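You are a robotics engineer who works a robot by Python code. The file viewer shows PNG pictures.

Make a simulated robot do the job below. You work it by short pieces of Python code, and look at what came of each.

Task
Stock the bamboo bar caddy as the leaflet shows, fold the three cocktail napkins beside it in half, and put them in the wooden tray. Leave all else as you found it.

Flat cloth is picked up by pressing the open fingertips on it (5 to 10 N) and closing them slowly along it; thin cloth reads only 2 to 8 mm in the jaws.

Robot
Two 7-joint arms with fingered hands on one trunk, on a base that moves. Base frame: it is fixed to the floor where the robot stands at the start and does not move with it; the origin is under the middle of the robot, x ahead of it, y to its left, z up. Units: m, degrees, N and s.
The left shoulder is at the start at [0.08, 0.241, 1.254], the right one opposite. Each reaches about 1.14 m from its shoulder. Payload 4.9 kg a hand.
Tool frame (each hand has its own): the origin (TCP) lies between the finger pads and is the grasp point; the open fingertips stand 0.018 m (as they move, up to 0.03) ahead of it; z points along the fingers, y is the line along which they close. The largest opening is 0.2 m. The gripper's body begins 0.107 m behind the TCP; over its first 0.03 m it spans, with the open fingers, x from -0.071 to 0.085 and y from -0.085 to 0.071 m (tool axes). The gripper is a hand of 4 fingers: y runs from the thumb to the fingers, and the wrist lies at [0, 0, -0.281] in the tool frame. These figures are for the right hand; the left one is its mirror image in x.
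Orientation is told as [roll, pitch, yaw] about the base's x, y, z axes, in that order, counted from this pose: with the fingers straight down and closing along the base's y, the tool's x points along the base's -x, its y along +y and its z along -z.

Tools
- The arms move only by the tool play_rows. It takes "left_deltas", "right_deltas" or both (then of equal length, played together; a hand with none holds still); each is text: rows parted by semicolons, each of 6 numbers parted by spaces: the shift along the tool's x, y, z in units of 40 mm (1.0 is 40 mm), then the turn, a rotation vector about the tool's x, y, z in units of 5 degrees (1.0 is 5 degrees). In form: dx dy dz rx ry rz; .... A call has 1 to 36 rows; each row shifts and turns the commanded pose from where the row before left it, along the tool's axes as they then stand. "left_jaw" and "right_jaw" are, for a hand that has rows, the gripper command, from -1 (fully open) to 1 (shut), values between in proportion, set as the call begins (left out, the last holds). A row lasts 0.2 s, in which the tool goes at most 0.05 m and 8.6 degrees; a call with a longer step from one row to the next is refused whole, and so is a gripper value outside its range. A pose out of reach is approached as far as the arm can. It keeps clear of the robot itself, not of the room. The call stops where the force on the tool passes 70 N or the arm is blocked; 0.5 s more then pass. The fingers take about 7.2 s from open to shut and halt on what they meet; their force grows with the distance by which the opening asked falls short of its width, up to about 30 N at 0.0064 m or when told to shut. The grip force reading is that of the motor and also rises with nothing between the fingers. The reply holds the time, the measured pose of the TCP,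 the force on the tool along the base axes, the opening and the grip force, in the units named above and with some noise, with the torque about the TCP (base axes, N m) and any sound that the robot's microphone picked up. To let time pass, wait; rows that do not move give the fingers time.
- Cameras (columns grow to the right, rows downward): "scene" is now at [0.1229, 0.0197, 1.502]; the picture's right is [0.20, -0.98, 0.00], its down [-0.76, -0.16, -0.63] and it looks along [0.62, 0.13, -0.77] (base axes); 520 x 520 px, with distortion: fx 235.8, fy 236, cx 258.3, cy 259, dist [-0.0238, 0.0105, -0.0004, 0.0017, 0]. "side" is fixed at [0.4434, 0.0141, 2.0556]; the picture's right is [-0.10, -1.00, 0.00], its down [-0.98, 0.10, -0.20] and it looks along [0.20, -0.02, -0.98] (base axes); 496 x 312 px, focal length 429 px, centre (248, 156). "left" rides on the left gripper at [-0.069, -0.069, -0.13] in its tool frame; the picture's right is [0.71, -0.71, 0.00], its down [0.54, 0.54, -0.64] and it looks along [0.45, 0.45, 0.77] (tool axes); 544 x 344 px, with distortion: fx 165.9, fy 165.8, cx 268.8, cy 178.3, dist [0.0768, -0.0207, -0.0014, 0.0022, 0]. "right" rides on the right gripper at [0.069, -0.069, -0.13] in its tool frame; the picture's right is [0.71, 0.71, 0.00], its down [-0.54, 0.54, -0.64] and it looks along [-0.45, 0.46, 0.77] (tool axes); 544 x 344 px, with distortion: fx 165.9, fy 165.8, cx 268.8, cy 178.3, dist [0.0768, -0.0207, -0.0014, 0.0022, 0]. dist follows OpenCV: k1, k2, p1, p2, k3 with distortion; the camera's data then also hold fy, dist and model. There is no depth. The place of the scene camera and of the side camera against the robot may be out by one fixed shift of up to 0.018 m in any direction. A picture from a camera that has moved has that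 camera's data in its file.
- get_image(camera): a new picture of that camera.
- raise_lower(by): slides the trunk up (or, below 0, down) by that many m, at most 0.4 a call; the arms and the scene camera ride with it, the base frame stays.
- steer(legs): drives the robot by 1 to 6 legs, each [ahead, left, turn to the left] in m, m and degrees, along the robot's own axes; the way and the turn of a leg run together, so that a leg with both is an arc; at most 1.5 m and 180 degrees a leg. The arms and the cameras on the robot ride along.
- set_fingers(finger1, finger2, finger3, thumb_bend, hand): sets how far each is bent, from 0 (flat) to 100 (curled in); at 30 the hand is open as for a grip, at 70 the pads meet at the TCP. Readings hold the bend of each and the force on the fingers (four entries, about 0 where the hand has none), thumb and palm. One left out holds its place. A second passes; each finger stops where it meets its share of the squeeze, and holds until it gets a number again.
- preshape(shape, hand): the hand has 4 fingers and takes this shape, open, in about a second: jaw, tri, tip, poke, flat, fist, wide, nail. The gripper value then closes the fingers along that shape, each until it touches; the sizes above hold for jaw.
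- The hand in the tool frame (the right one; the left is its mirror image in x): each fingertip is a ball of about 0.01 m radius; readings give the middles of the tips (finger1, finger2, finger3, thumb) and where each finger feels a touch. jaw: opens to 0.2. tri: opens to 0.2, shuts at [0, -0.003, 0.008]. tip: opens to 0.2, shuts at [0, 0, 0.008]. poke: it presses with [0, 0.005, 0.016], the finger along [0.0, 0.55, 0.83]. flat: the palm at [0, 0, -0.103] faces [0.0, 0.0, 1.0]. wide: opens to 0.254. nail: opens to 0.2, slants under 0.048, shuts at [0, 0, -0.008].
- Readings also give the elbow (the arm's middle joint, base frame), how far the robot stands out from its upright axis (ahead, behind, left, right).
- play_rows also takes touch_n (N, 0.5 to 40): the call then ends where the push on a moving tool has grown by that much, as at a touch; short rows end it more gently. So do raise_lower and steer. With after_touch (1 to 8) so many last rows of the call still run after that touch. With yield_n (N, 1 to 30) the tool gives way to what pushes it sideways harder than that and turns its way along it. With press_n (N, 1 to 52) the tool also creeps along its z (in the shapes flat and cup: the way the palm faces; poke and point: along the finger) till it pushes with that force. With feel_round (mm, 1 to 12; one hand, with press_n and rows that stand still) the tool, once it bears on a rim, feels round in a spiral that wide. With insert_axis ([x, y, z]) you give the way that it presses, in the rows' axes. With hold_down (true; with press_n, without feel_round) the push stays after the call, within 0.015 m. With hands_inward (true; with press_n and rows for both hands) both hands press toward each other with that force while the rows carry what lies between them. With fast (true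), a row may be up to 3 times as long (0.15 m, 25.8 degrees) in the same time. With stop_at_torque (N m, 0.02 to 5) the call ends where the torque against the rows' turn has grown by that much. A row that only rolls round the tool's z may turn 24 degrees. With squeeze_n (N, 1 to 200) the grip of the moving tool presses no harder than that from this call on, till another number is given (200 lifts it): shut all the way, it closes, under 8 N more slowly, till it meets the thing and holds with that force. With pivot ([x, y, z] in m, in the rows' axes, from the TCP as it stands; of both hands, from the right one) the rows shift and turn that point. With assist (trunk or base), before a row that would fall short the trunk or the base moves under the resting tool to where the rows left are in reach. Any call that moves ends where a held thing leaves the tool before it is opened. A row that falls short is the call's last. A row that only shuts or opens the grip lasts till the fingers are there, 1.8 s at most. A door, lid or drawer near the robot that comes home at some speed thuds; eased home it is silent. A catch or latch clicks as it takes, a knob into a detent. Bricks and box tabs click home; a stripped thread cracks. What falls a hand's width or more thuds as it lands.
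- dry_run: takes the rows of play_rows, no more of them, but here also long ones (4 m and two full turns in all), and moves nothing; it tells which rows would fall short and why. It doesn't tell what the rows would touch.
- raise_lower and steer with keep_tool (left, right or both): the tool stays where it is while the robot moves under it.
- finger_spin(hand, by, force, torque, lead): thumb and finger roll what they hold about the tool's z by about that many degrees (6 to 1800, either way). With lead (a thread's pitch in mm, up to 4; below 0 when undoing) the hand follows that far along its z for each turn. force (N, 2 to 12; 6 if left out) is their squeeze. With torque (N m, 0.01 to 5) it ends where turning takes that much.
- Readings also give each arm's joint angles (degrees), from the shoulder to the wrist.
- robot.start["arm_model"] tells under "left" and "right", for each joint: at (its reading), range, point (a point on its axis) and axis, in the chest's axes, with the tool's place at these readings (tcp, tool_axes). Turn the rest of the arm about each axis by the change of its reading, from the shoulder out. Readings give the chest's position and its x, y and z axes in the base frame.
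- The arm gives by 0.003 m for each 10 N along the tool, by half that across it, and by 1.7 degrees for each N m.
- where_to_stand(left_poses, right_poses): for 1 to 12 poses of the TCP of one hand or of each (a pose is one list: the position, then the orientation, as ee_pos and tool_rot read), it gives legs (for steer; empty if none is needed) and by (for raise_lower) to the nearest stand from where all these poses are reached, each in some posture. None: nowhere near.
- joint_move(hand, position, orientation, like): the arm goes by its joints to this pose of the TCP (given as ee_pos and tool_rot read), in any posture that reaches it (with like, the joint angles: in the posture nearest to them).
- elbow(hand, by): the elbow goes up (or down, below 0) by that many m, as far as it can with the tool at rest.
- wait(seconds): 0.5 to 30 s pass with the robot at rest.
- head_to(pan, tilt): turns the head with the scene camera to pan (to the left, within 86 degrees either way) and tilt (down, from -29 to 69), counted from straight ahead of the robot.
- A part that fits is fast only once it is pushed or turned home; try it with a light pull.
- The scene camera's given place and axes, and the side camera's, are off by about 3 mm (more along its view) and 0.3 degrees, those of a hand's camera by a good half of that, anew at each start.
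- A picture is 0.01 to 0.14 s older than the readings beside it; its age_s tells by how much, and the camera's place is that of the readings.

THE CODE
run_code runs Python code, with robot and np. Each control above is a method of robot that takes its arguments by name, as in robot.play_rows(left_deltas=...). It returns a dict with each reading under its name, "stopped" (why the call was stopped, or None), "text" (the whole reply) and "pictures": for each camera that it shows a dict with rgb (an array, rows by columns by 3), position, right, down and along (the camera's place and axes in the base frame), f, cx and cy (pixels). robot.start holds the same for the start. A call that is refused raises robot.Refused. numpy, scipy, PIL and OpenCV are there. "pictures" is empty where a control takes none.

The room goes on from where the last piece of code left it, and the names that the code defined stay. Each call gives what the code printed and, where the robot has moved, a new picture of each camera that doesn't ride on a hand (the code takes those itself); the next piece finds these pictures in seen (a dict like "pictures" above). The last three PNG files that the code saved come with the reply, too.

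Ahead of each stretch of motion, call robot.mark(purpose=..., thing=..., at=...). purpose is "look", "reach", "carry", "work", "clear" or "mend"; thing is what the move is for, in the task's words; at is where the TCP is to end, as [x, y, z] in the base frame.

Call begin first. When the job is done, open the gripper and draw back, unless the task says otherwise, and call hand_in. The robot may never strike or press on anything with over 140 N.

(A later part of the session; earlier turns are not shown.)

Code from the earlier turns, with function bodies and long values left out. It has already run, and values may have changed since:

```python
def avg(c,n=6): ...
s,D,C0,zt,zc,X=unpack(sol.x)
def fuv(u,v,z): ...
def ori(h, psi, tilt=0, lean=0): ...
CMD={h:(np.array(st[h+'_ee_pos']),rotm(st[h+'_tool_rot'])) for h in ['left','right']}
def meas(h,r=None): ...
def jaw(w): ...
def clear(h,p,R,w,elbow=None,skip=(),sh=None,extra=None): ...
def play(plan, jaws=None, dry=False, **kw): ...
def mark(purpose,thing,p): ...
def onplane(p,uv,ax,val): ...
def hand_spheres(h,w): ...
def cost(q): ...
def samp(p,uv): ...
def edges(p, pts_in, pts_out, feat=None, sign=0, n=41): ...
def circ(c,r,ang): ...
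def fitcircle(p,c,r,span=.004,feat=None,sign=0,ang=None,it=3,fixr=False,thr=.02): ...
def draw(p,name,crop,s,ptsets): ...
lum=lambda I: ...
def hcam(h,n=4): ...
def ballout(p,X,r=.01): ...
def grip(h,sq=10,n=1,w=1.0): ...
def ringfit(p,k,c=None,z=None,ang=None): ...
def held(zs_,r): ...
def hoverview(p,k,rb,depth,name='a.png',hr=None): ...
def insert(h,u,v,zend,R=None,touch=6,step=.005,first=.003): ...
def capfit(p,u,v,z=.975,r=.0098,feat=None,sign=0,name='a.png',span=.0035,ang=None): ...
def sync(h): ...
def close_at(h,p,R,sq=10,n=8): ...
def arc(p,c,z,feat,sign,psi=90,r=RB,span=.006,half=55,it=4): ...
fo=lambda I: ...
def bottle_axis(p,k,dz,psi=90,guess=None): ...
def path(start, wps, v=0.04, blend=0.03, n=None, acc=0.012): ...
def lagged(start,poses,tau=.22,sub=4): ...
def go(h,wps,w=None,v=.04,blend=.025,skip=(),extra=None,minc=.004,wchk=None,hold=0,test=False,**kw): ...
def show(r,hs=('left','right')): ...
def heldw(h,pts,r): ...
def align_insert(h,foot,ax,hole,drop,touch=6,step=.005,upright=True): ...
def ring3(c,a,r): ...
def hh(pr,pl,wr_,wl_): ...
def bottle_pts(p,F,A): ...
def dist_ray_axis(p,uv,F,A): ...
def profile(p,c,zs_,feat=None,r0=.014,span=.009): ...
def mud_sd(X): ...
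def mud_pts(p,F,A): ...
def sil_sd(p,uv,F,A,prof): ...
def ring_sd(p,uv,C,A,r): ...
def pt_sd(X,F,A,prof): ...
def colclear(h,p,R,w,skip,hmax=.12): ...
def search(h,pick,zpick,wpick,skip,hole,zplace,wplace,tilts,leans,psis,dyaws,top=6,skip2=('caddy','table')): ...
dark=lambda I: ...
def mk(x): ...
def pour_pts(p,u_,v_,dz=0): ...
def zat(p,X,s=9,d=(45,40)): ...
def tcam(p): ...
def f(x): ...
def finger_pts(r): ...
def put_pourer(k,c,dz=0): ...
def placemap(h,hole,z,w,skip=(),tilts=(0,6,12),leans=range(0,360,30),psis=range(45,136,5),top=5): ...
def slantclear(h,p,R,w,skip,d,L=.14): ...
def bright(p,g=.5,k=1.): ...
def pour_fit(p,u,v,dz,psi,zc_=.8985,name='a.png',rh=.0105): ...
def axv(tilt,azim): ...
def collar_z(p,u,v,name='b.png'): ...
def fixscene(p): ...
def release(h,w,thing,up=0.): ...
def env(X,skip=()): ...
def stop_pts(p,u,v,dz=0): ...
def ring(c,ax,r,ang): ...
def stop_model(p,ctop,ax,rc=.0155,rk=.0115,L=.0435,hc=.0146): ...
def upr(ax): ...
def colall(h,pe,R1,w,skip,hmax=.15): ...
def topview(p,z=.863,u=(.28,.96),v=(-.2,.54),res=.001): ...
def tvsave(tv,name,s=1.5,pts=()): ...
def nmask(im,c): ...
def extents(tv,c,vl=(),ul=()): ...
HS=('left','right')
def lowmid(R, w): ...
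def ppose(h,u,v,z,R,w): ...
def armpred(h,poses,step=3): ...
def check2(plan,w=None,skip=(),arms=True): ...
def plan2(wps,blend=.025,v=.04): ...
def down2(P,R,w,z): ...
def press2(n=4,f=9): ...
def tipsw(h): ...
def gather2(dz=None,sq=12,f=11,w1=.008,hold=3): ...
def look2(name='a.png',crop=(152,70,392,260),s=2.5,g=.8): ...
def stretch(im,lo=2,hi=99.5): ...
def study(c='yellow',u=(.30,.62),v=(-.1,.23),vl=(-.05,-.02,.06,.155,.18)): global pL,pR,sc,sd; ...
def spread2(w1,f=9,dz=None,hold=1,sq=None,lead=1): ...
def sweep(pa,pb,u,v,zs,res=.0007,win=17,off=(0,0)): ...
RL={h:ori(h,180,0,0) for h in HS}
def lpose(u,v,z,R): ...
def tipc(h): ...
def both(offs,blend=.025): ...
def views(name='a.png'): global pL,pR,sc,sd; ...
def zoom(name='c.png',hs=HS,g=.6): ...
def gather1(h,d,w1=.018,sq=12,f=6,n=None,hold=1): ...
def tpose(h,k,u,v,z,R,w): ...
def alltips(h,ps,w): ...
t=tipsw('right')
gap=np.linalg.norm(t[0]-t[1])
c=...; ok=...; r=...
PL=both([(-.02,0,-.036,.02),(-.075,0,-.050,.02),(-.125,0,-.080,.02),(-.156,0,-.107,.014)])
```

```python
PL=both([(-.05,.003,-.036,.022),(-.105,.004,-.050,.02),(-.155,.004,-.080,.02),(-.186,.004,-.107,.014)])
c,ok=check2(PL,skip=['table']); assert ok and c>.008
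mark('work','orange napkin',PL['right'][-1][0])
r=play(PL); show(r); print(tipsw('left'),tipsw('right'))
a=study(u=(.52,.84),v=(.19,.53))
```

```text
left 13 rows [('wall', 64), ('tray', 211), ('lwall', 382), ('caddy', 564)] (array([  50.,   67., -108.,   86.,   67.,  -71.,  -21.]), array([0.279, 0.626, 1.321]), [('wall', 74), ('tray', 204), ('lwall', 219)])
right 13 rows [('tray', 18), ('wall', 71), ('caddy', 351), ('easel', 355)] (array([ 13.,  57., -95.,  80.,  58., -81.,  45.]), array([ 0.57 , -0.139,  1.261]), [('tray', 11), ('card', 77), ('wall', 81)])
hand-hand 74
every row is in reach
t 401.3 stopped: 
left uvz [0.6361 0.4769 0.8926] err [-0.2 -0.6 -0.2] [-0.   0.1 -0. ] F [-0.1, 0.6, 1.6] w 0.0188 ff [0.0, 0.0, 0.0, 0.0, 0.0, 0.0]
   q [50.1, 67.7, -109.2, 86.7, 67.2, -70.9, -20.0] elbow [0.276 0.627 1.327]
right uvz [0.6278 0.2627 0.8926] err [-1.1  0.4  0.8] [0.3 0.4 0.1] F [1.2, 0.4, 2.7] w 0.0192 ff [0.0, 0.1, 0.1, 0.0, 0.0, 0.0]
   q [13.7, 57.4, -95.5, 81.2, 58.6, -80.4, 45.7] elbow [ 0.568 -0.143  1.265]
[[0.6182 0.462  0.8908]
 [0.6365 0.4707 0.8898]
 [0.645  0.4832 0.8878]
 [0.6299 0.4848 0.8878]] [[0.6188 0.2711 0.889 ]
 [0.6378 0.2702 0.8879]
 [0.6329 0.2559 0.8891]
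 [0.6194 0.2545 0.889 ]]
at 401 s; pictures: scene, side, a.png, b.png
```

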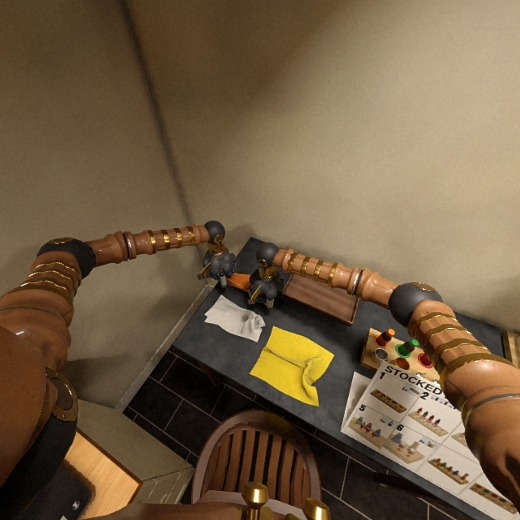

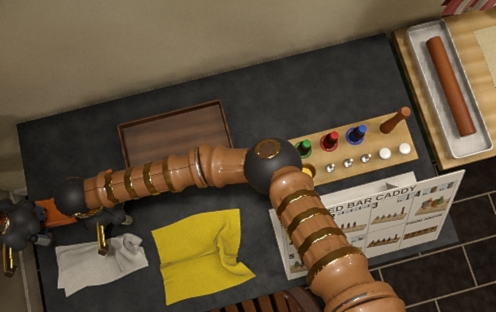

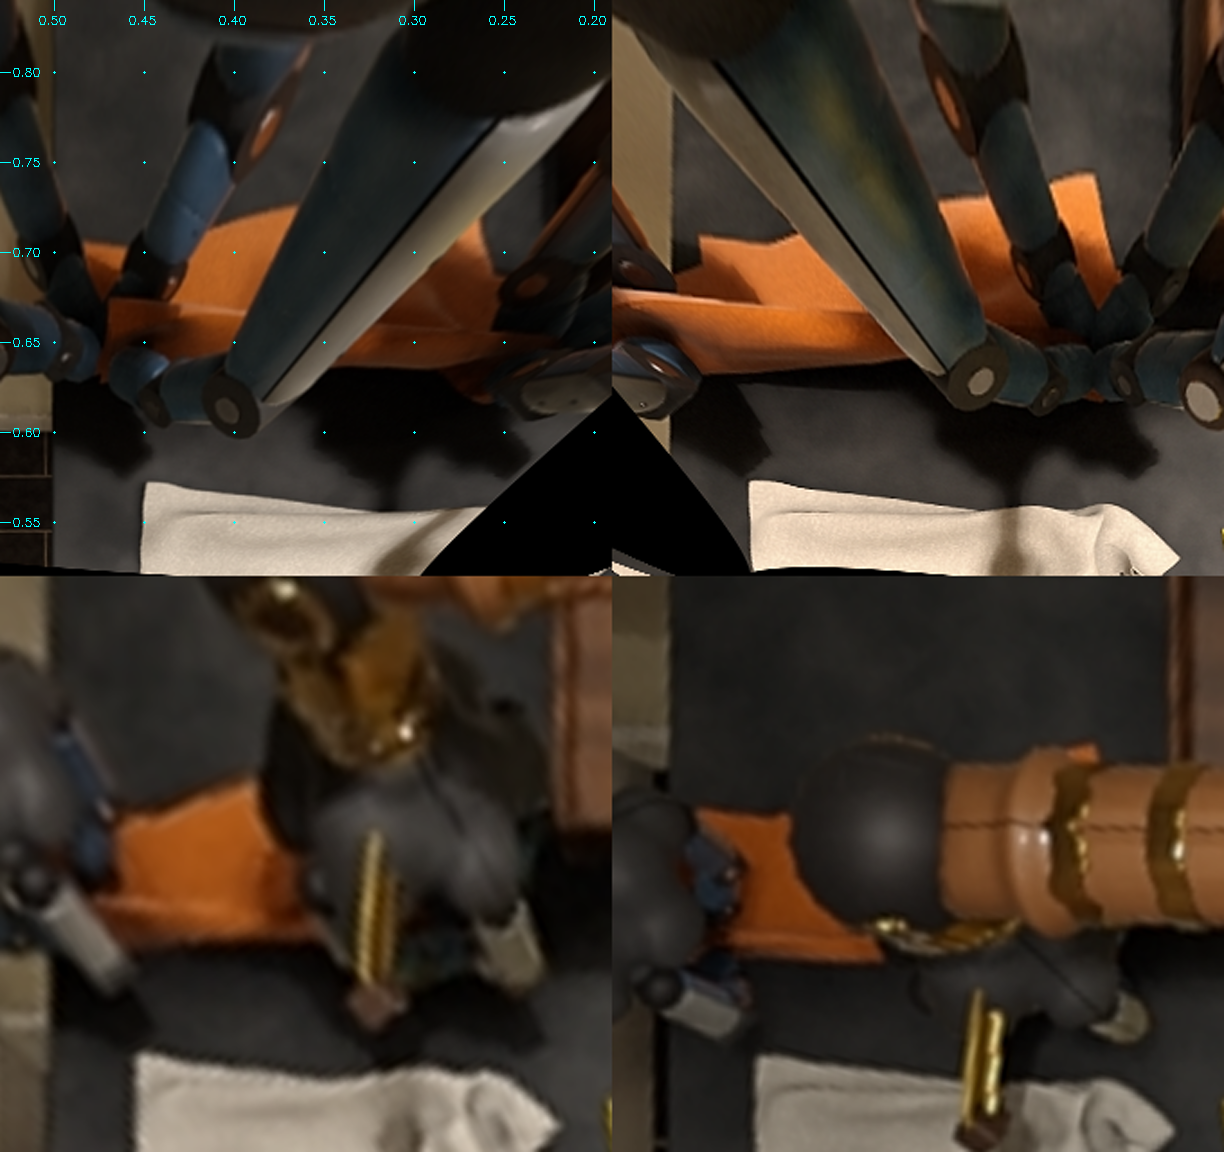

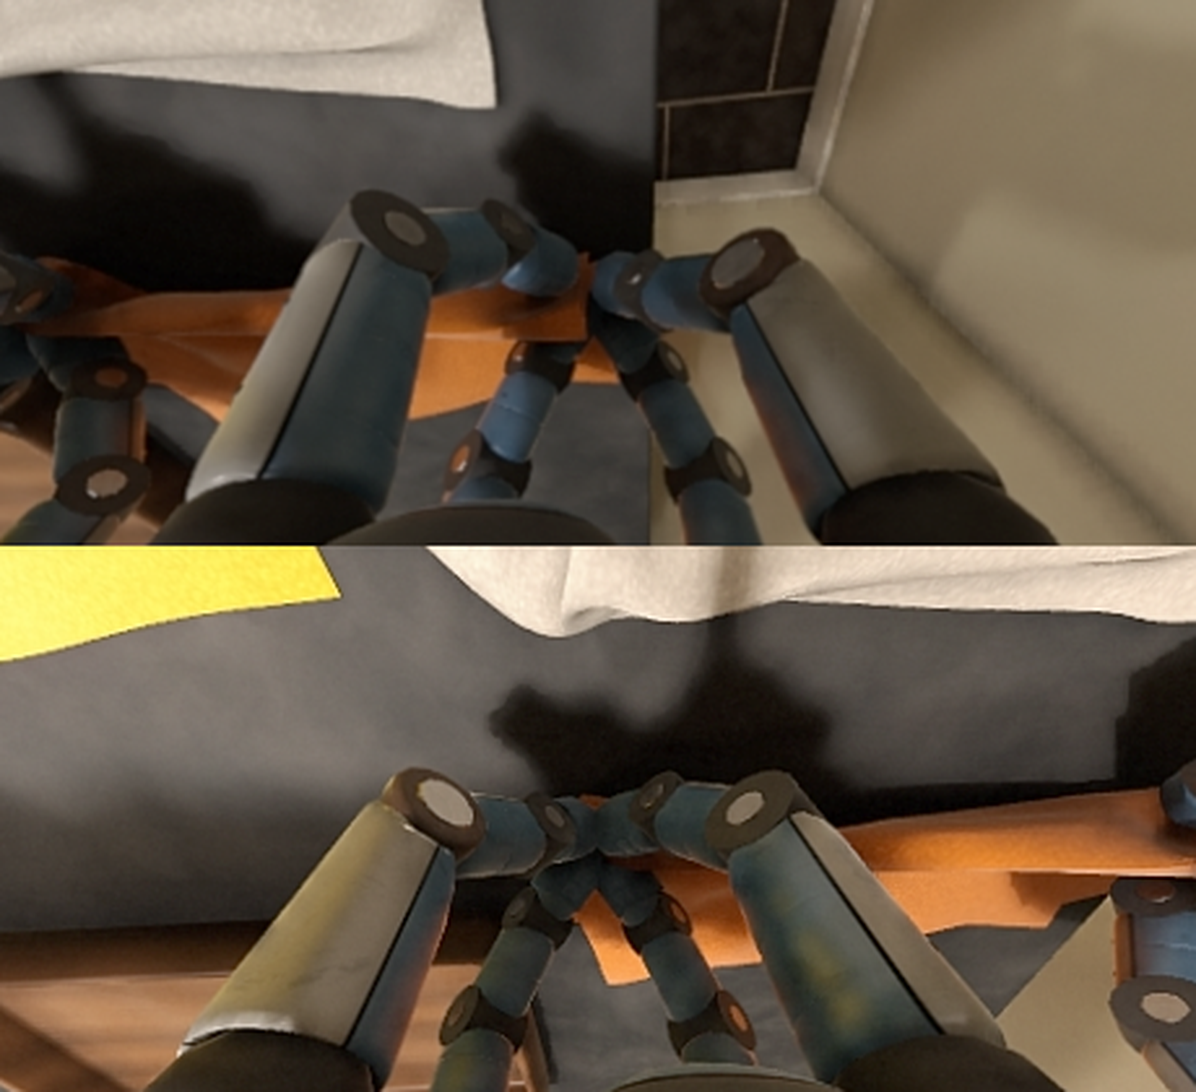

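```python
for h in HS: sync(h)
P0={h:CMD[h] for h in HS}
PL=plan2({h:[(P0[h][0]+fuv(-.012,0,.003),P0[h][1],.0025)] for h in HS}); print(len(PL['left']))
c,ok=check2(PL,{h:.055 for h in HS},skip=['table']); assert ok and c>.006
mark('clear','orange napkin',PL['right'][-1][0])
r=play(PL,{h:jaw(.06) for h in HS}); show(r)
a=study(u=(.52,.84),v=(.19,.53))
```

```text
5
left 5 rows [('tray', 201), ('wall', 250), ('lwall', 383), ('caddy', 555)] (array([  51.,   68., -110.,   88.,   67.,  -71.,  -20.]), array([0.271, 0.632, 1.327]), [('tray', 204), ('lwall', 213), ('wall', 252)])
right 5 rows [('tray', 17), ('wall', 257), ('caddy', 342), ('easel', 346)] (array([ 14.,  57., -96.,  82.,  58., -81.,  47.]), array([ 0.569, -0.141,  1.263]), [('tray', 14), ('card', 78), ('orange_c', 205)])
hand-hand 73
every row is in reach
t 402.9 stopped: 
left uvz [0.624  0.4774 0.8959] err [-0.2  0.4  0.3] [-0. -0.  0.] F [-0.1, 0.8, -2.1] w 0.0592 ff [0.1, 0.0, 0.0, 0.0, 0.1, 0.1]
   q [51.8, 67.9, -109.8, 89.1, 66.5, -71.4, -19.2] elbow [0.266 0.633 1.328]
right uvz [0.616  0.2631 0.8952] err [ 0.1  0.3 -0.4] [-0.  -0.1  0. ] F [-0.7, -1.0, 0.6] w 0.0598 ff [0.1, 0.0, 0.0, 0.0, 0.0, 0.0]
   q [14.0, 57.0, -95.7, 83.1, 57.9, -81.1, 47.1] elbow [ 0.567 -0.145  1.262]
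at 403 s; pictures: scene, side, a.png, b.png
```

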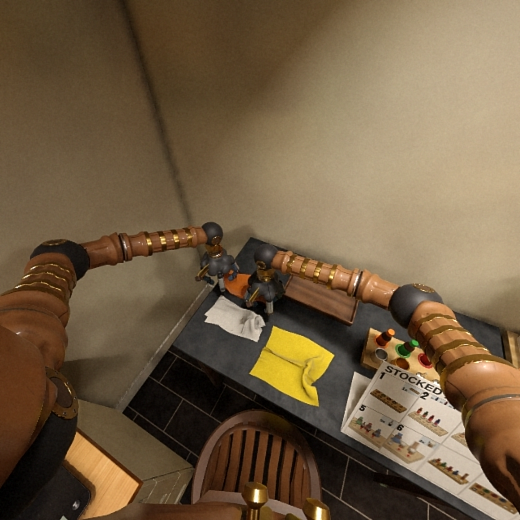

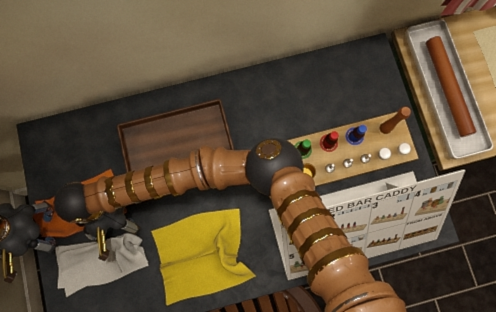

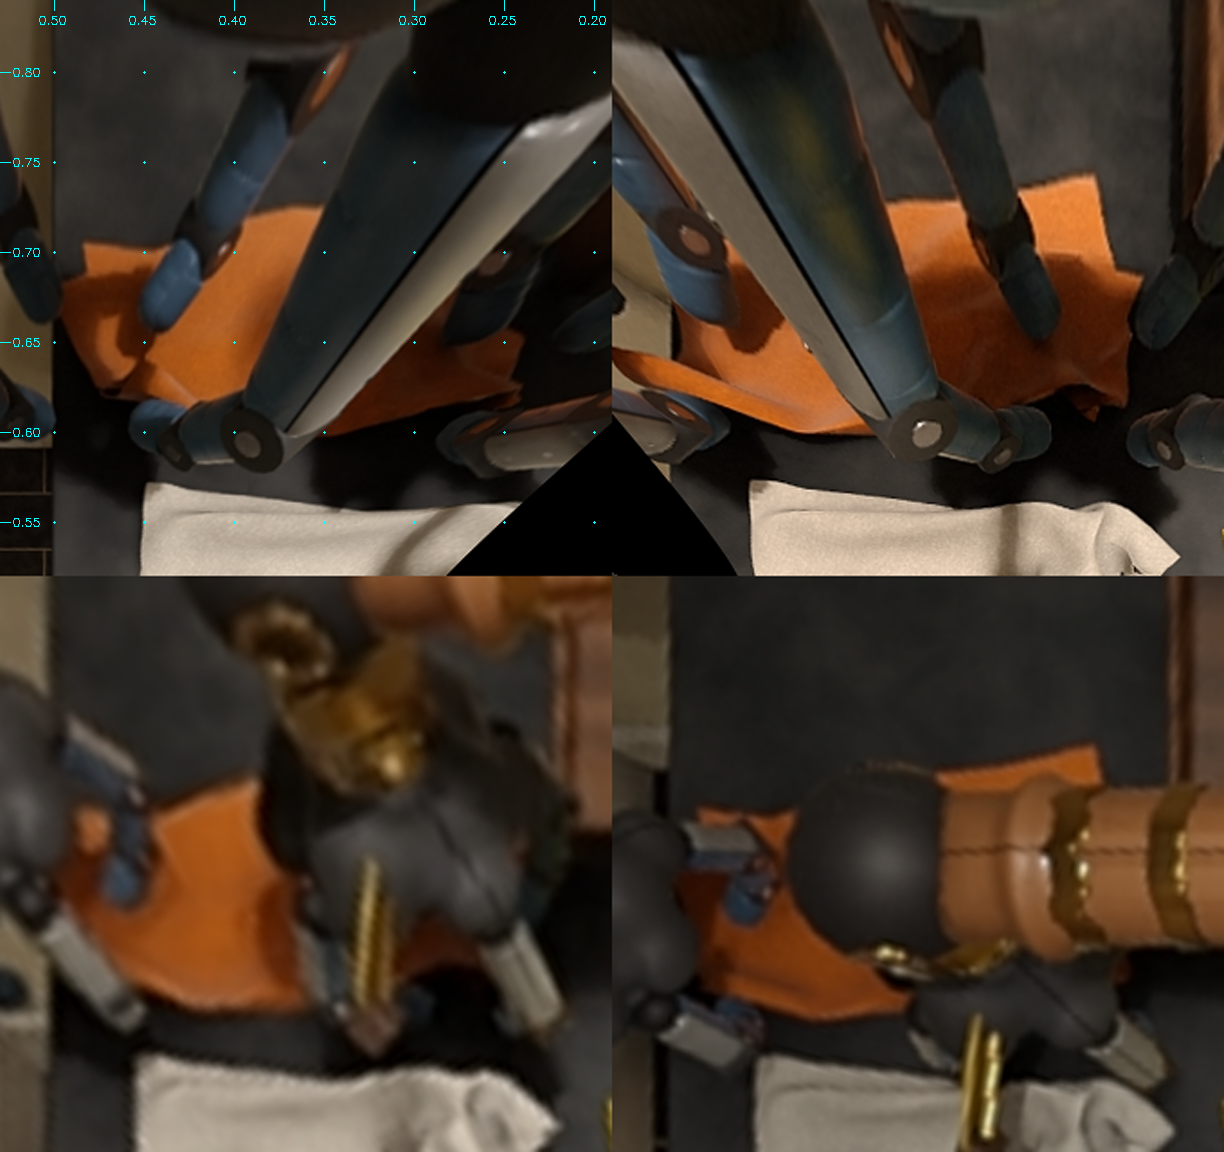

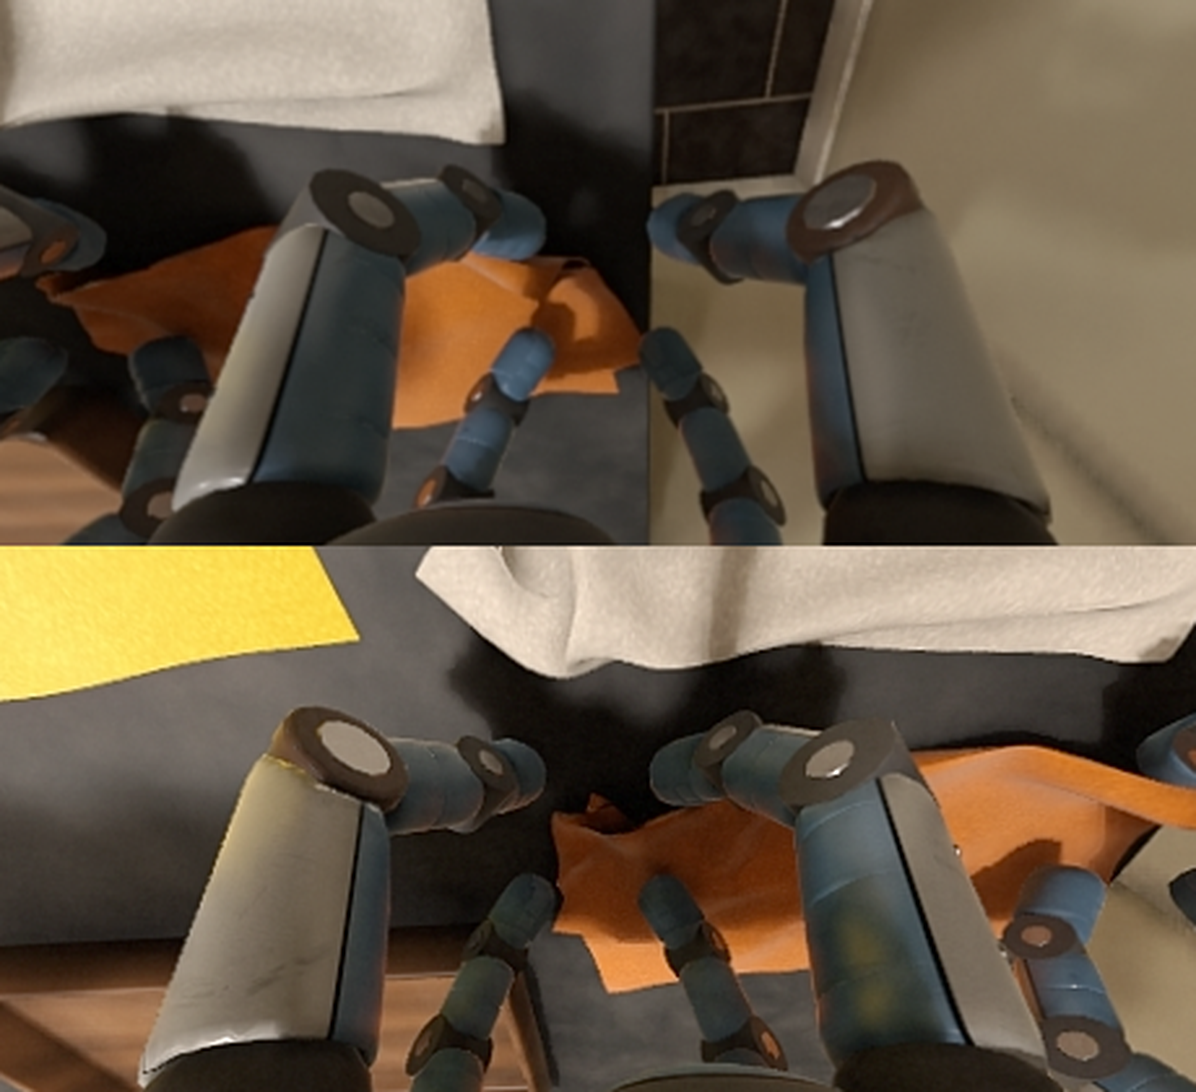

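```python
for h in HS: sync(h)
P0={h:CMD[h] for h in HS}
TG={'left':lpose(.451,.165,.93,RL['left']),'right':lpose(.44,.0,.96,ori('right',180,0,0))}
PL=plan2({'left':[(P0['left'][0]+fuv(-.004,0,.06),P0['left'][1],.02),(fuv(.49,.25,.97),RL['left'],.04),TG['left']+(.025,)],'right':[(P0['right'][0]+fuv(-.004,0,.06),P0['right'][1],.02),(fuv(.48,.04,.985),RL['right'],.04),TG['right']+(.025,)]},blend=.035)
c,ok=check2(PL,{h:.06 for h in HS},skip=['table'])
```

```text
left 16 rows [('tray', 140), ('card', 229), ('easel', 261), ('wall', 262)] (array([  40.,   57., -115.,  122.,   49.,  -89.,   29.]), array([0.31 , 0.554, 1.251]), [('tray', 151), ('lwall', 196), ('card', 229)])
right 16 rows [('tray', 16), ('card', 65), ('easel', 132), ('caddy', 140)] (array([  53.,   63., -124.,  135.,   48.,  -89.,   61.]), array([ 0.523, -0.405,  1.287]), [('tray', 28), ('card', 65), ('easel', 137)])
hand-hand 31
every row is in reach
at 403 s; pictures: scene, side
```

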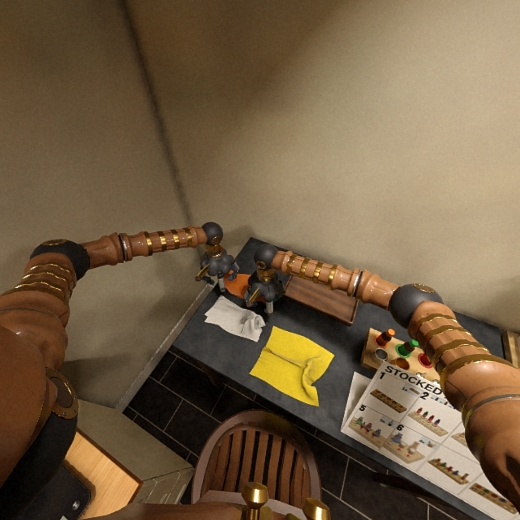

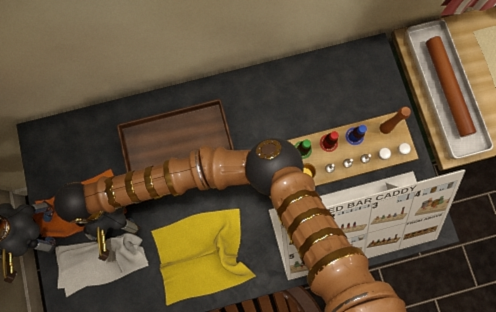

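```python
PL=plan2({h:[(P0[h][0]+fuv(-.002,0,.03),P0[h][1],.02),(P0[h][0]+fuv(-.02,-.03,.085),P0[h][1],.025)] for h in HS})
c,ok=check2(PL,skip=['table']); assert ok and c>.008
mark('clear','orange napkin',PL['right'][-1][0])
r=play(PL); show(r)
a=study(u=(.52,.80),v=(.20,.52))
pL=hcam('left',10); pR=hcam('right',10)
a=[topview(bright(p,.75),z=.866,u=(.56,.78),v=(.21,.52),res=.0004) for p in (pL,pR)]
tvsave((np.vstack([a[0][0],a[1][0]]),a[0][1],a[0][2]),'c.png',1.2)
```

```text
left 6 rows [('tray', 201), ('wall', 262), ('lwall', 382), ('card', 524)] (array([  54.,   73., -107.,  101.,   69.,  -78.,  -13.]), array([0.261, 0.654, 1.365]), [('lwall', 191), ('tray', 208), ('wall', 263)])
right 6 rows [('tray', 16), ('wall', 269), ('card', 315), ('caddy', 334)] (array([ 20.,  61., -95.,  96.,  61., -89.,  52.]), array([ 0.587, -0.181,  1.287]), [('tray', 28), ('card', 81), ('orange_c', 207)])
hand-hand 73
every row is in reach
t 405.3 stopped: 
left uvz [0.6044 0.4473 0.9802] err [ 0.4 -0.1 -0.7] [-0.  0.  0.] F [-1.0, -0.2, 0.2] w 0.0592 ff [0.0, 0.1, 0.0, 0.1, 0.0, 0.0]
   q [54.1, 73.1, -106.9, 101.7, 69.3, -77.7, -11.8] elbow [0.257 0.655 1.367]
right uvz [0.5958 0.2329 0.9805] err [-0.2 -0.2  0.3] [-0.2 -0.4  0. ] F [-0.9, -2.3, 1.6] w 0.0598 ff [0.1, 0.0, 0.0, 0.0, 0.0, 0.0]
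   q [19.8, 61.4, -95.3, 97.6, 61.0, -89.0, 53.4] elbow [ 0.588 -0.183  1.291]
at 405 s; pictures: scene, side, a.png, b.png, c.png
```

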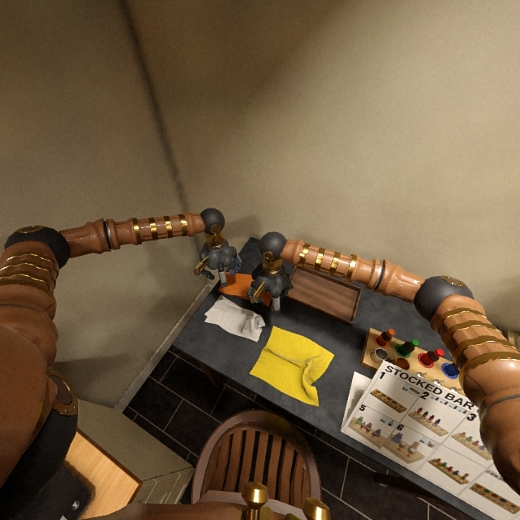

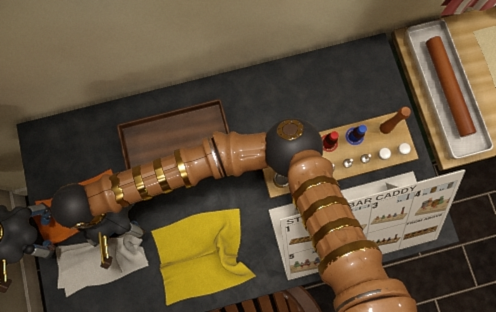

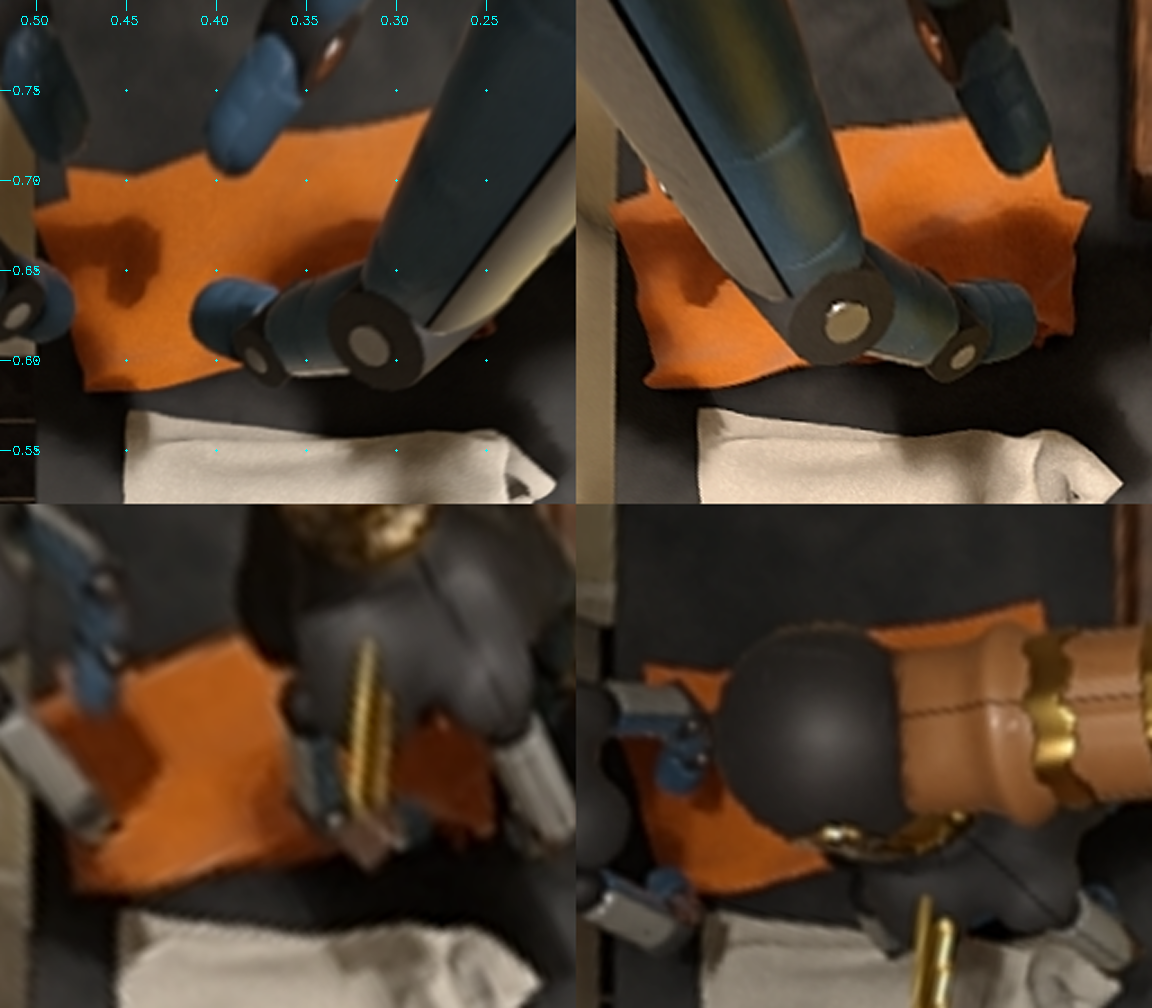

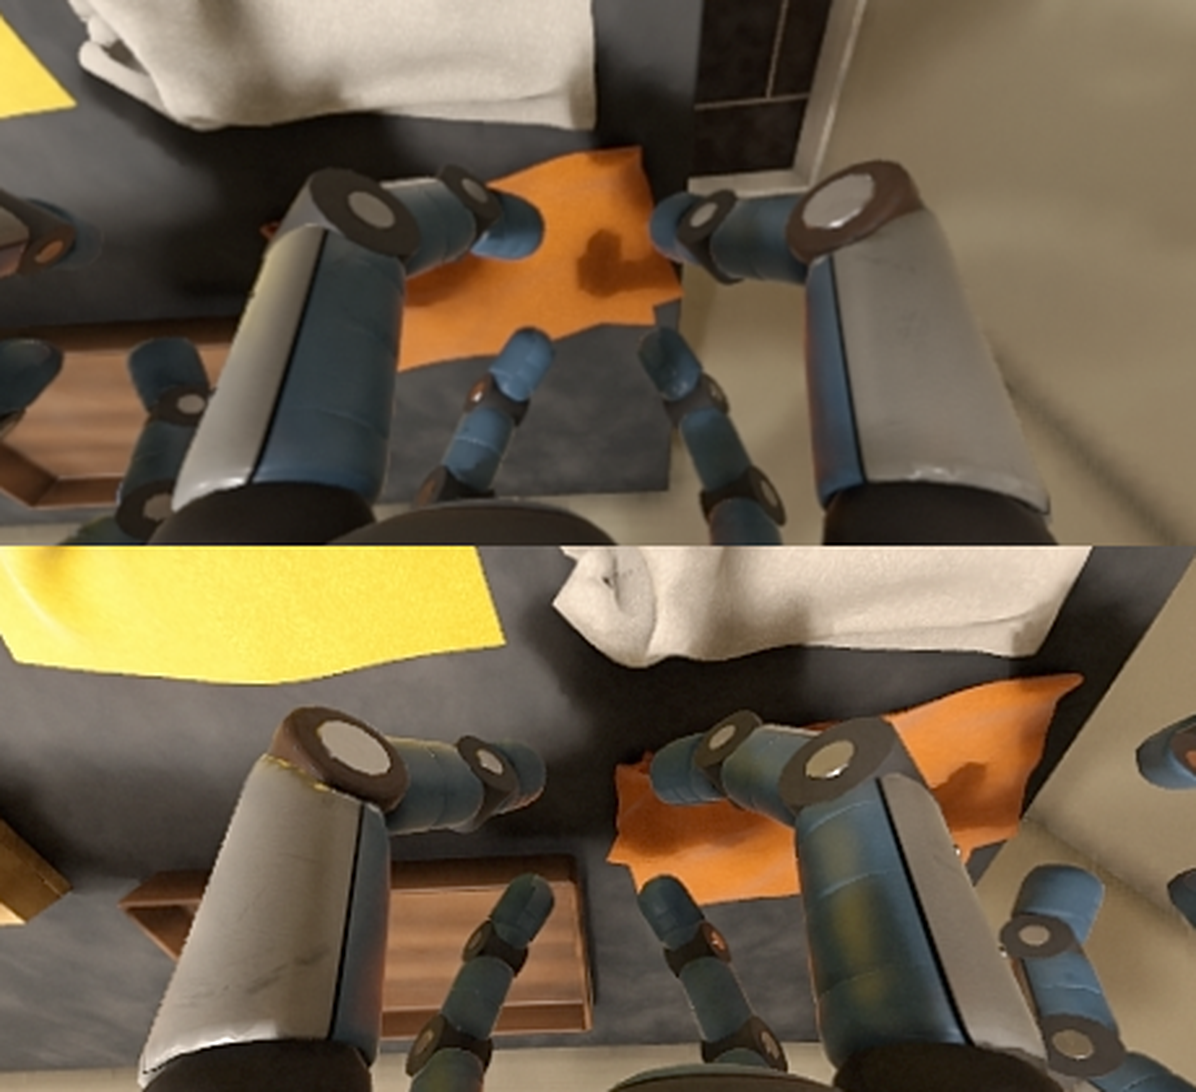

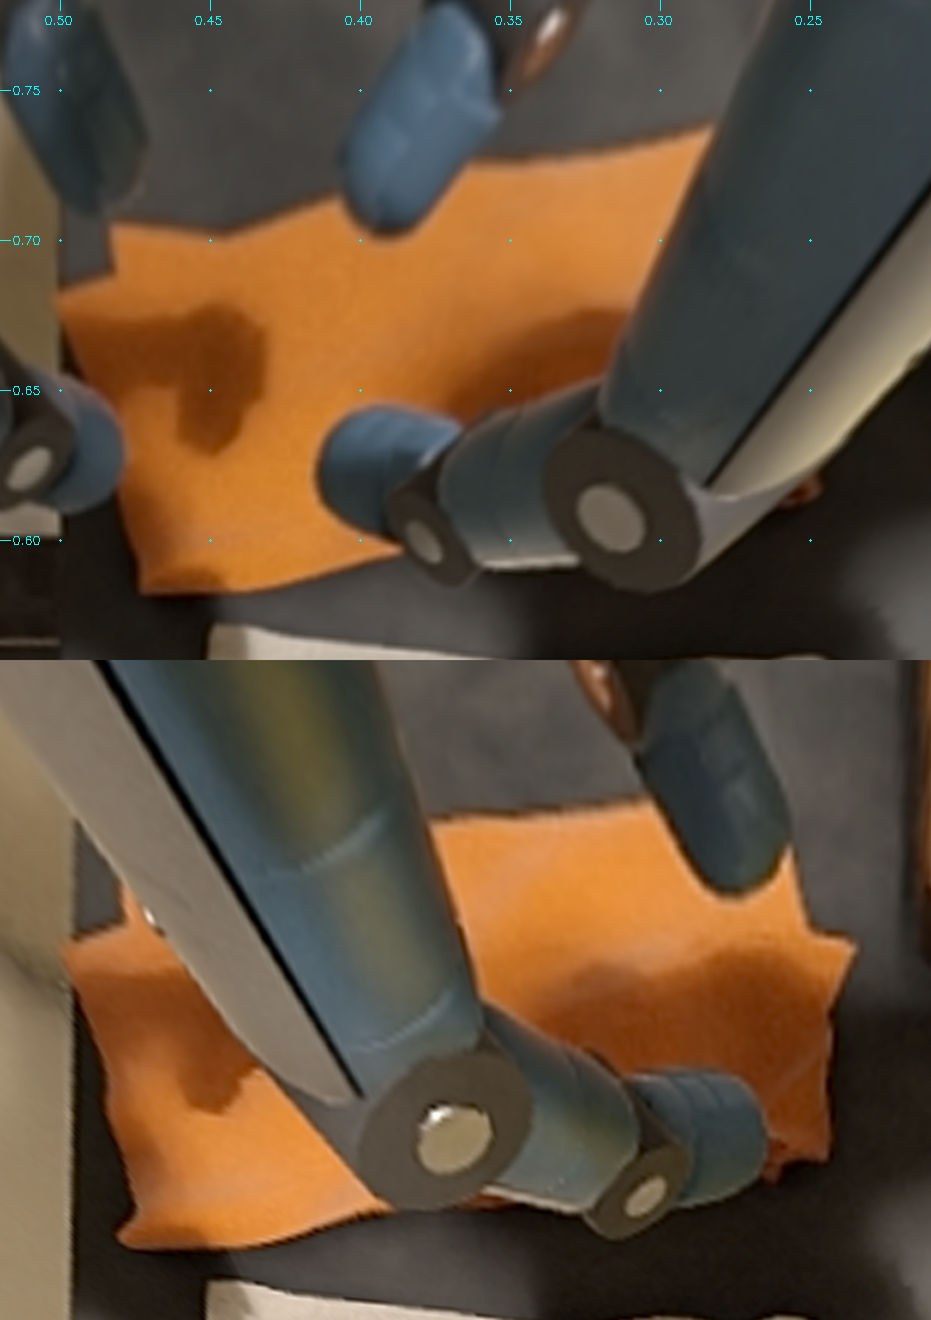

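```python
best=[]
for psi in (165,175,185,195,205):
  for tilt in (7,10,13):
    for dl in (-30,0,30):
      for w in (.04,.06):
        al=225+(psi-180); R=ori('right',psi,tilt,al+dl)
        A=tpose('right',3,.680,.2445,.873,R,w); B=tpose('right',3,.728,.252,.873,R,w)
        c=min(min(clear('right',*q,w,skip=['table']).values()) for q in (A,B,((A[0]+B[0])/2,R)))
        t=alltips('right',A,w); best.append((round(c*1e3,1),psi,tilt,dl,w,np.round((t[:3,2]-.873)*1e3,1).tolist()))
for b in sorted(best,reverse=True)[:25]: print(b)
```

```text
(7.4, 185, 7, -30, 0.06, [1.8, 8.4, 6.7])
(6.5, 175, 13, -30, 0.06, [3.3, 15.6, 12.3])
(6.0, 185, 10, -30, 0.06, [2.5, 12.0, 9.5])
(5.6, 185, 7, 0, 0.06, [4.9, 9.7, 4.9])
(5.3, 175, 10, -30, 0.06, [2.5, 12.0, 9.5])
(5.1, 185, 7, 30, 0.06, [6.7, 8.4, 1.8])
(4.9, 195, 7, -30, 0.06, [1.8, 8.4, 6.7])
(4.9, 185, 7, -30, 0.04, [1.3, 6.3, 5.0])
(4.7, 185, 13, -30, 0.06, [3.3, 15.6, 12.3])
(4.4, 175, 13, -30, 0.04, [2.5, 11.7, 9.2])
(4.4, 175, 7, -30, 0.06, [1.8, 8.4, 6.7])
(3.7, 175, 10, -30, 0.04, [1.9, 9.0, 7.1])
(3.5, 185, 10, 0, 0.06, [6.9, 13.9, 6.9])
(3.4, 195, 7, 0, 0.06, [4.9, 9.7, 4.9])
(3.4, 185, 10, -30, 0.04, [1.9, 9.0, 7.1])
(3.3, 195, 10, -30, 0.06, [2.5, 12.0, 9.5])
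(3.3, 175, 7, -30, 0.04, [1.3, 6.3, 5.0])
(3.2, 185, 7, 0, 0.04, [3.7, 7.3, 3.7])
(2.8, 185, 10, 30, 0.06, [9.5, 12.0, 2.5])
(2.8, 185, 7, 30, 0.04, [5.0, 6.3, 1.3])
(2.4, 195, 7, -30, 0.04, [1.3, 6.3, 5.0])
(2.4, 175, 7, 0, 0.06, [4.9, 9.7, 4.9])
(2.1, 195, 7, 30, 0.06, [6.7, 8.4, 1.8])
(2.1, 175, 10, 0, 0.06, [6.9, 13.9, 6.9])
(1.9, 185, 13, -30, 0.04, [2.5, 11.7, 9.2])
at 405 s; pictures: none, as the robot has not moved
```

```python
best=[]
for psi in (175,185,195,205):
  for tilt in (6,8,10,13):
    for dl in (-15,0,15):
      for w in (.09,.12,.15,.18):
        al=225+(psi-180); R=ori('right',psi,tilt,al+dl)
        A=tpose('right',3,.680,.2445,.873,R,w); B=tpose('right',3,.728,.252,.873,R,w)
        c=min(min(clear('right',*q,w,skip=['table']).values()) for q in (A,B,((A[0]+B[0])/2,R)))
        t=alltips('right',A,w)
        if (t[:3,2]-.873).min()>.008: best.append((round(c*1e3,1),psi,tilt,dl,w,np.round((t[:3,2]-.873)*1e3,1).tolist(),round(hh(A,meas('left'),w,.06)*1e3)))
for b in sorted(best,reverse=True)[:30]: print(b)
```

```text
(19.1, 185, 8, -15, 0.18, [9.8, 26.9, 17.0], 28)
(19.1, 185, 6, 0, 0.18, [10.5, 20.9, 10.5], 32)
(18.7, 195, 6, 0, 0.18, [10.5, 20.9, 10.5], 18)
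(18.6, 185, 10, -15, 0.18, [12.3, 33.5, 21.3], 27)
(18.5, 205, 6, 0, 0.18, [10.5, 20.9, 10.5], 5)
(18.5, 195, 8, -15, 0.18, [9.8, 26.9, 17.0], 14)
(18.4, 185, 8, 0, 0.18, [13.9, 27.8, 13.9], 31)
(18.1, 205, 8, -15, 0.18, [9.8, 26.9, 17.0], 3)
(18.0, 195, 8, 0, 0.18, [13.9, 27.8, 13.9], 18)
(17.9, 195, 10, -15, 0.18, [12.3, 33.5, 21.3], 13)
(17.9, 185, 13, -15, 0.18, [15.9, 43.5, 27.6], 25)
(17.9, 185, 8, 15, 0.18, [17.0, 26.9, 9.8], 31)
(17.7, 205, 8, 0, 0.18, [13.9, 27.8, 13.9], 7)
(17.7, 185, 10, 0, 0.18, [17.4, 34.7, 17.4], 30)
(17.6, 195, 8, 15, 0.18, [17.0, 26.9, 9.8], 22)
(17.5, 205, 8, 15, 0.18, [17.0, 26.9, 9.8], 10)
(17.4, 205, 10, -15, 0.18, [12.3, 33.5, 21.3], 3)
(17.2, 195, 10, 0, 0.18, [17.4, 34.7, 17.4], 19)
(17.1, 185, 10, 15, 0.18, [21.3, 33.5, 12.3], 30)
(17.0, 195, 13, -15, 0.18, [15.9, 43.5, 27.6], 14)
(16.9, 205, 10, 0, 0.18, [17.4, 34.7, 17.4], 9)
(16.8, 195, 10, 15, 0.18, [21.3, 33.5, 12.3], 24)
(16.7, 185, 13, 0, 0.18, [22.5, 45.0, 22.5], 28)
(16.6, 205, 10, 15, 0.18, [21.3, 33.5, 12.3], 13)
(16.3, 205, 13, -15, 0.18, [15.9, 43.5, 27.6], 4)
(16.3, 185, 8, -15, 0.15, [8.4, 22.9, 14.5], 31)
(16.2, 185, 6, 0, 0.15, [8.9, 17.8, 8.9], 35)
(16.1, 195, 13, 0, 0.18, [22.5, 45.0, 22.5], 21)
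(15.9, 185, 13, 15, 0.18, [27.6, 43.5, 15.9], 29)
(15.9, 185, 10, -15, 0.15, [10.4, 28.5, 18.1], 30)
at 405 s; pictures: none, as the robot has not moved
```

```python
R=ori('right',185,10,230); w=.12
A=tpose('right',3,.6795,.2445,.8765,R,w); B=tpose('right',3,.728,.252,.873,R,w)
sync('right')
ps=path(CMD['right'],[(A[0]+fuv(-.003,0,.045),R,.016),A+(.008,)],blend=.02); ps2=path(A,[B+(.01,)])
c,ok=check2({'right':ps+ps2},{'right':w},skip=['table']); d=min(hh(p,meas('left'),w,.06) for p in ps+ps2); print(len(ps),d)
assert ok and c>.008 and d>.01
mark('work','orange napkin',A[0])
r=play({'right':ps},{'right':jaw(w)}); show(r,['right']); print(tipsw('right'))
pL=hcam('left',8); pR=hcam('right',8)
a=[topview(bright(p,.75),z=.865,u=(.58,.78),v=(.19,.40),res=.0003) for p in (pL,pR)]
tvsave((np.hstack([a[0][0],a[1][0]]),a[0][1],a[0][2]),'c.png',1.0,pts=[tipsw('right')[3]])
```

```text
right 21 rows [('tray', 12), ('wall', 113), ('card', 315), ('caddy', 335)] (array([  7.,  61., -91.,  60.,  61., -66.,  23.]), array([ 0.578, -0.095,  1.293]), [('tray', 29), ('card', 102), ('wall', 124)])
every row is in reach
15 0.0323518609910385
t 408.6 stopped: 
right uvz [0.723  0.2966 0.8964] err [-0.   0.4 -0.1] [ 0.1 -0.1  0.3] F [0.2, -0.2, 1.9] w 0.119 ff [0.1, 0.1, 0.0, 0.1, 0.1, 0.1]
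   q [11.8, 59.6, -93.5, 72.1, 56.1, -69.4, 31.1] elbow [ 0.577 -0.13   1.281]
[[0.6713 0.3419 0.8886]
 [0.7683 0.3496 0.9005]
 [0.7768 0.2531 0.8887]
 [0.68   0.2457 0.8769]]
at 409 s; pictures: scene, side, c.png
```

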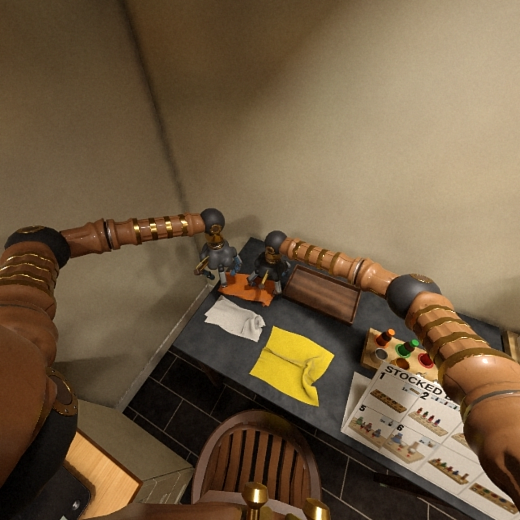

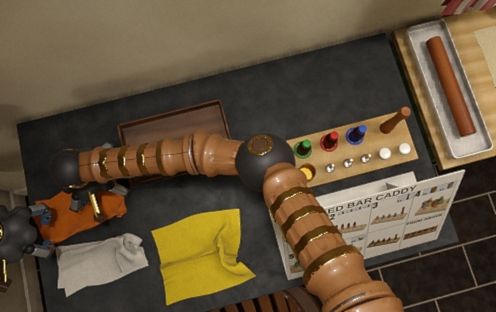

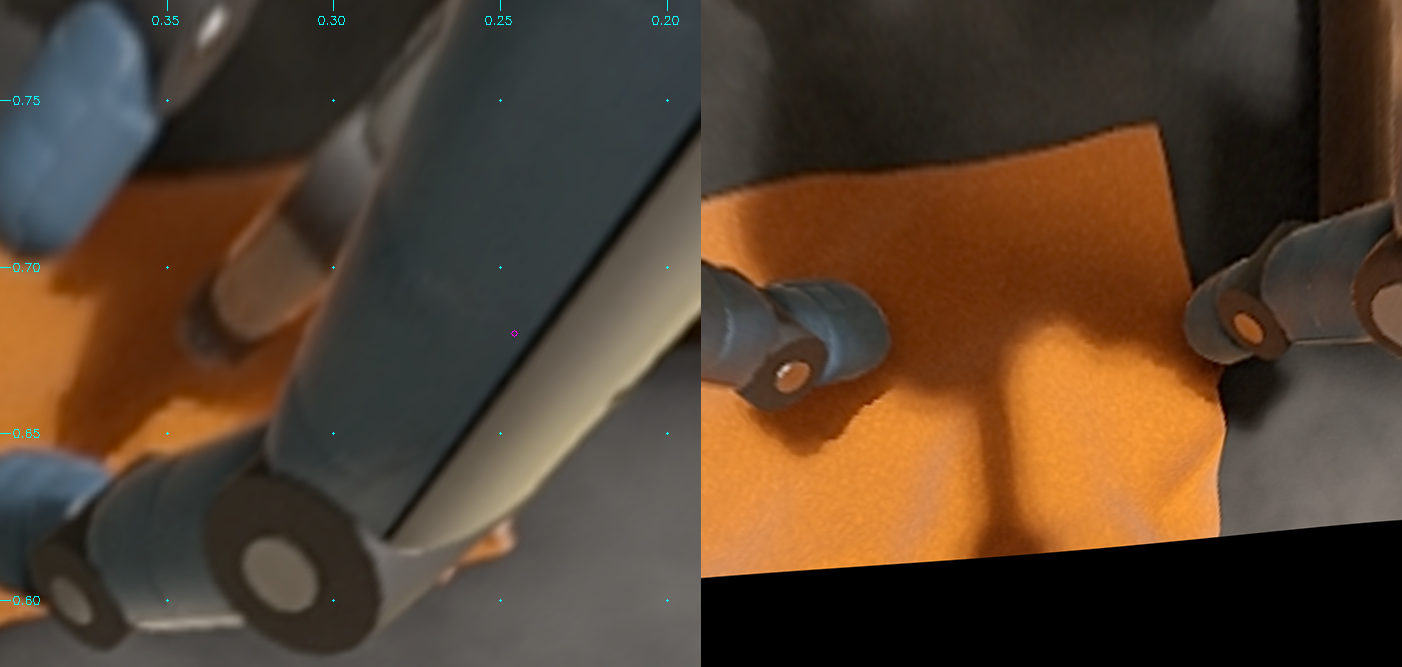

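```python
sync('right'); p,R=CMD['right']
q=(p+fuv(.0005,-.0022,-.004),R)
mark('work','orange napkin',q[0]+fuv(.046,.006,0))
r=play({'right':[q]*3},press_n=5); show(r,['right']); print(tipsw('right'))
sync('right'); p,R=CMD['right']; tg=(p+fuv(.046,.006,0),R)
r=play({'right':path(CMD['right'],[tg+(.008,)])},press_n=4); show(r,['right']); print(tipsw('right'))
pL=hcam('left',8); pR=hcam('right',8); sd=dict(C0['side'],rgb=avg('side',8)['rgb'])
a=[topview(bright(p,.75),z=.865,u=(.56,.78),v=(.19,.50),res=.0005) for p in (pR,sd)]
tvsave((np.hstack([a[0][0],a[1][0]]),a[0][1],a[0][2]),'c.png',1.1,pts=[tipsw('right')[3]])
```

```text
t 409.3 stopped: 
right uvz [0.7235 0.2945 0.8931] err [0. 0. 0.] [0. 0. 0.] F [-0.1, -1.0, 3.1] w 0.119 ff [0.0, 0.0, 0.0, 0.0, 0.0, 0.0]
   q [12.0, 59.3, -93.5, 71.9, 55.9, -69.2, 30.9] elbow [ 0.575 -0.131  1.279]
[[0.6718 0.3397 0.8853]
 [0.7689 0.3475 0.8972]
 [0.7774 0.251  0.8854]
 [0.6806 0.2435 0.8736]]
t 411.0 stopped: 
right uvz [0.7692 0.3009 0.8912] err [0. 0. 0.] [0. 0. 0.] F [-2.1, -1.2, 3.9] w 0.1202 ff [0.0, 0.0, 0.1, 0.0, 3.2, 0.0]
   q [7.8, 60.3, -89.8, 61.1, 59.5, -67.4, 23.3] elbow [ 0.575 -0.102  1.288]
[[0.7175 0.3462 0.8835]
 [0.8146 0.3538 0.8945]
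 [0.8229 0.2572 0.8833]
 [0.7247 0.2488 0.8716]]
at 411 s; pictures: scene, side, c.png
```

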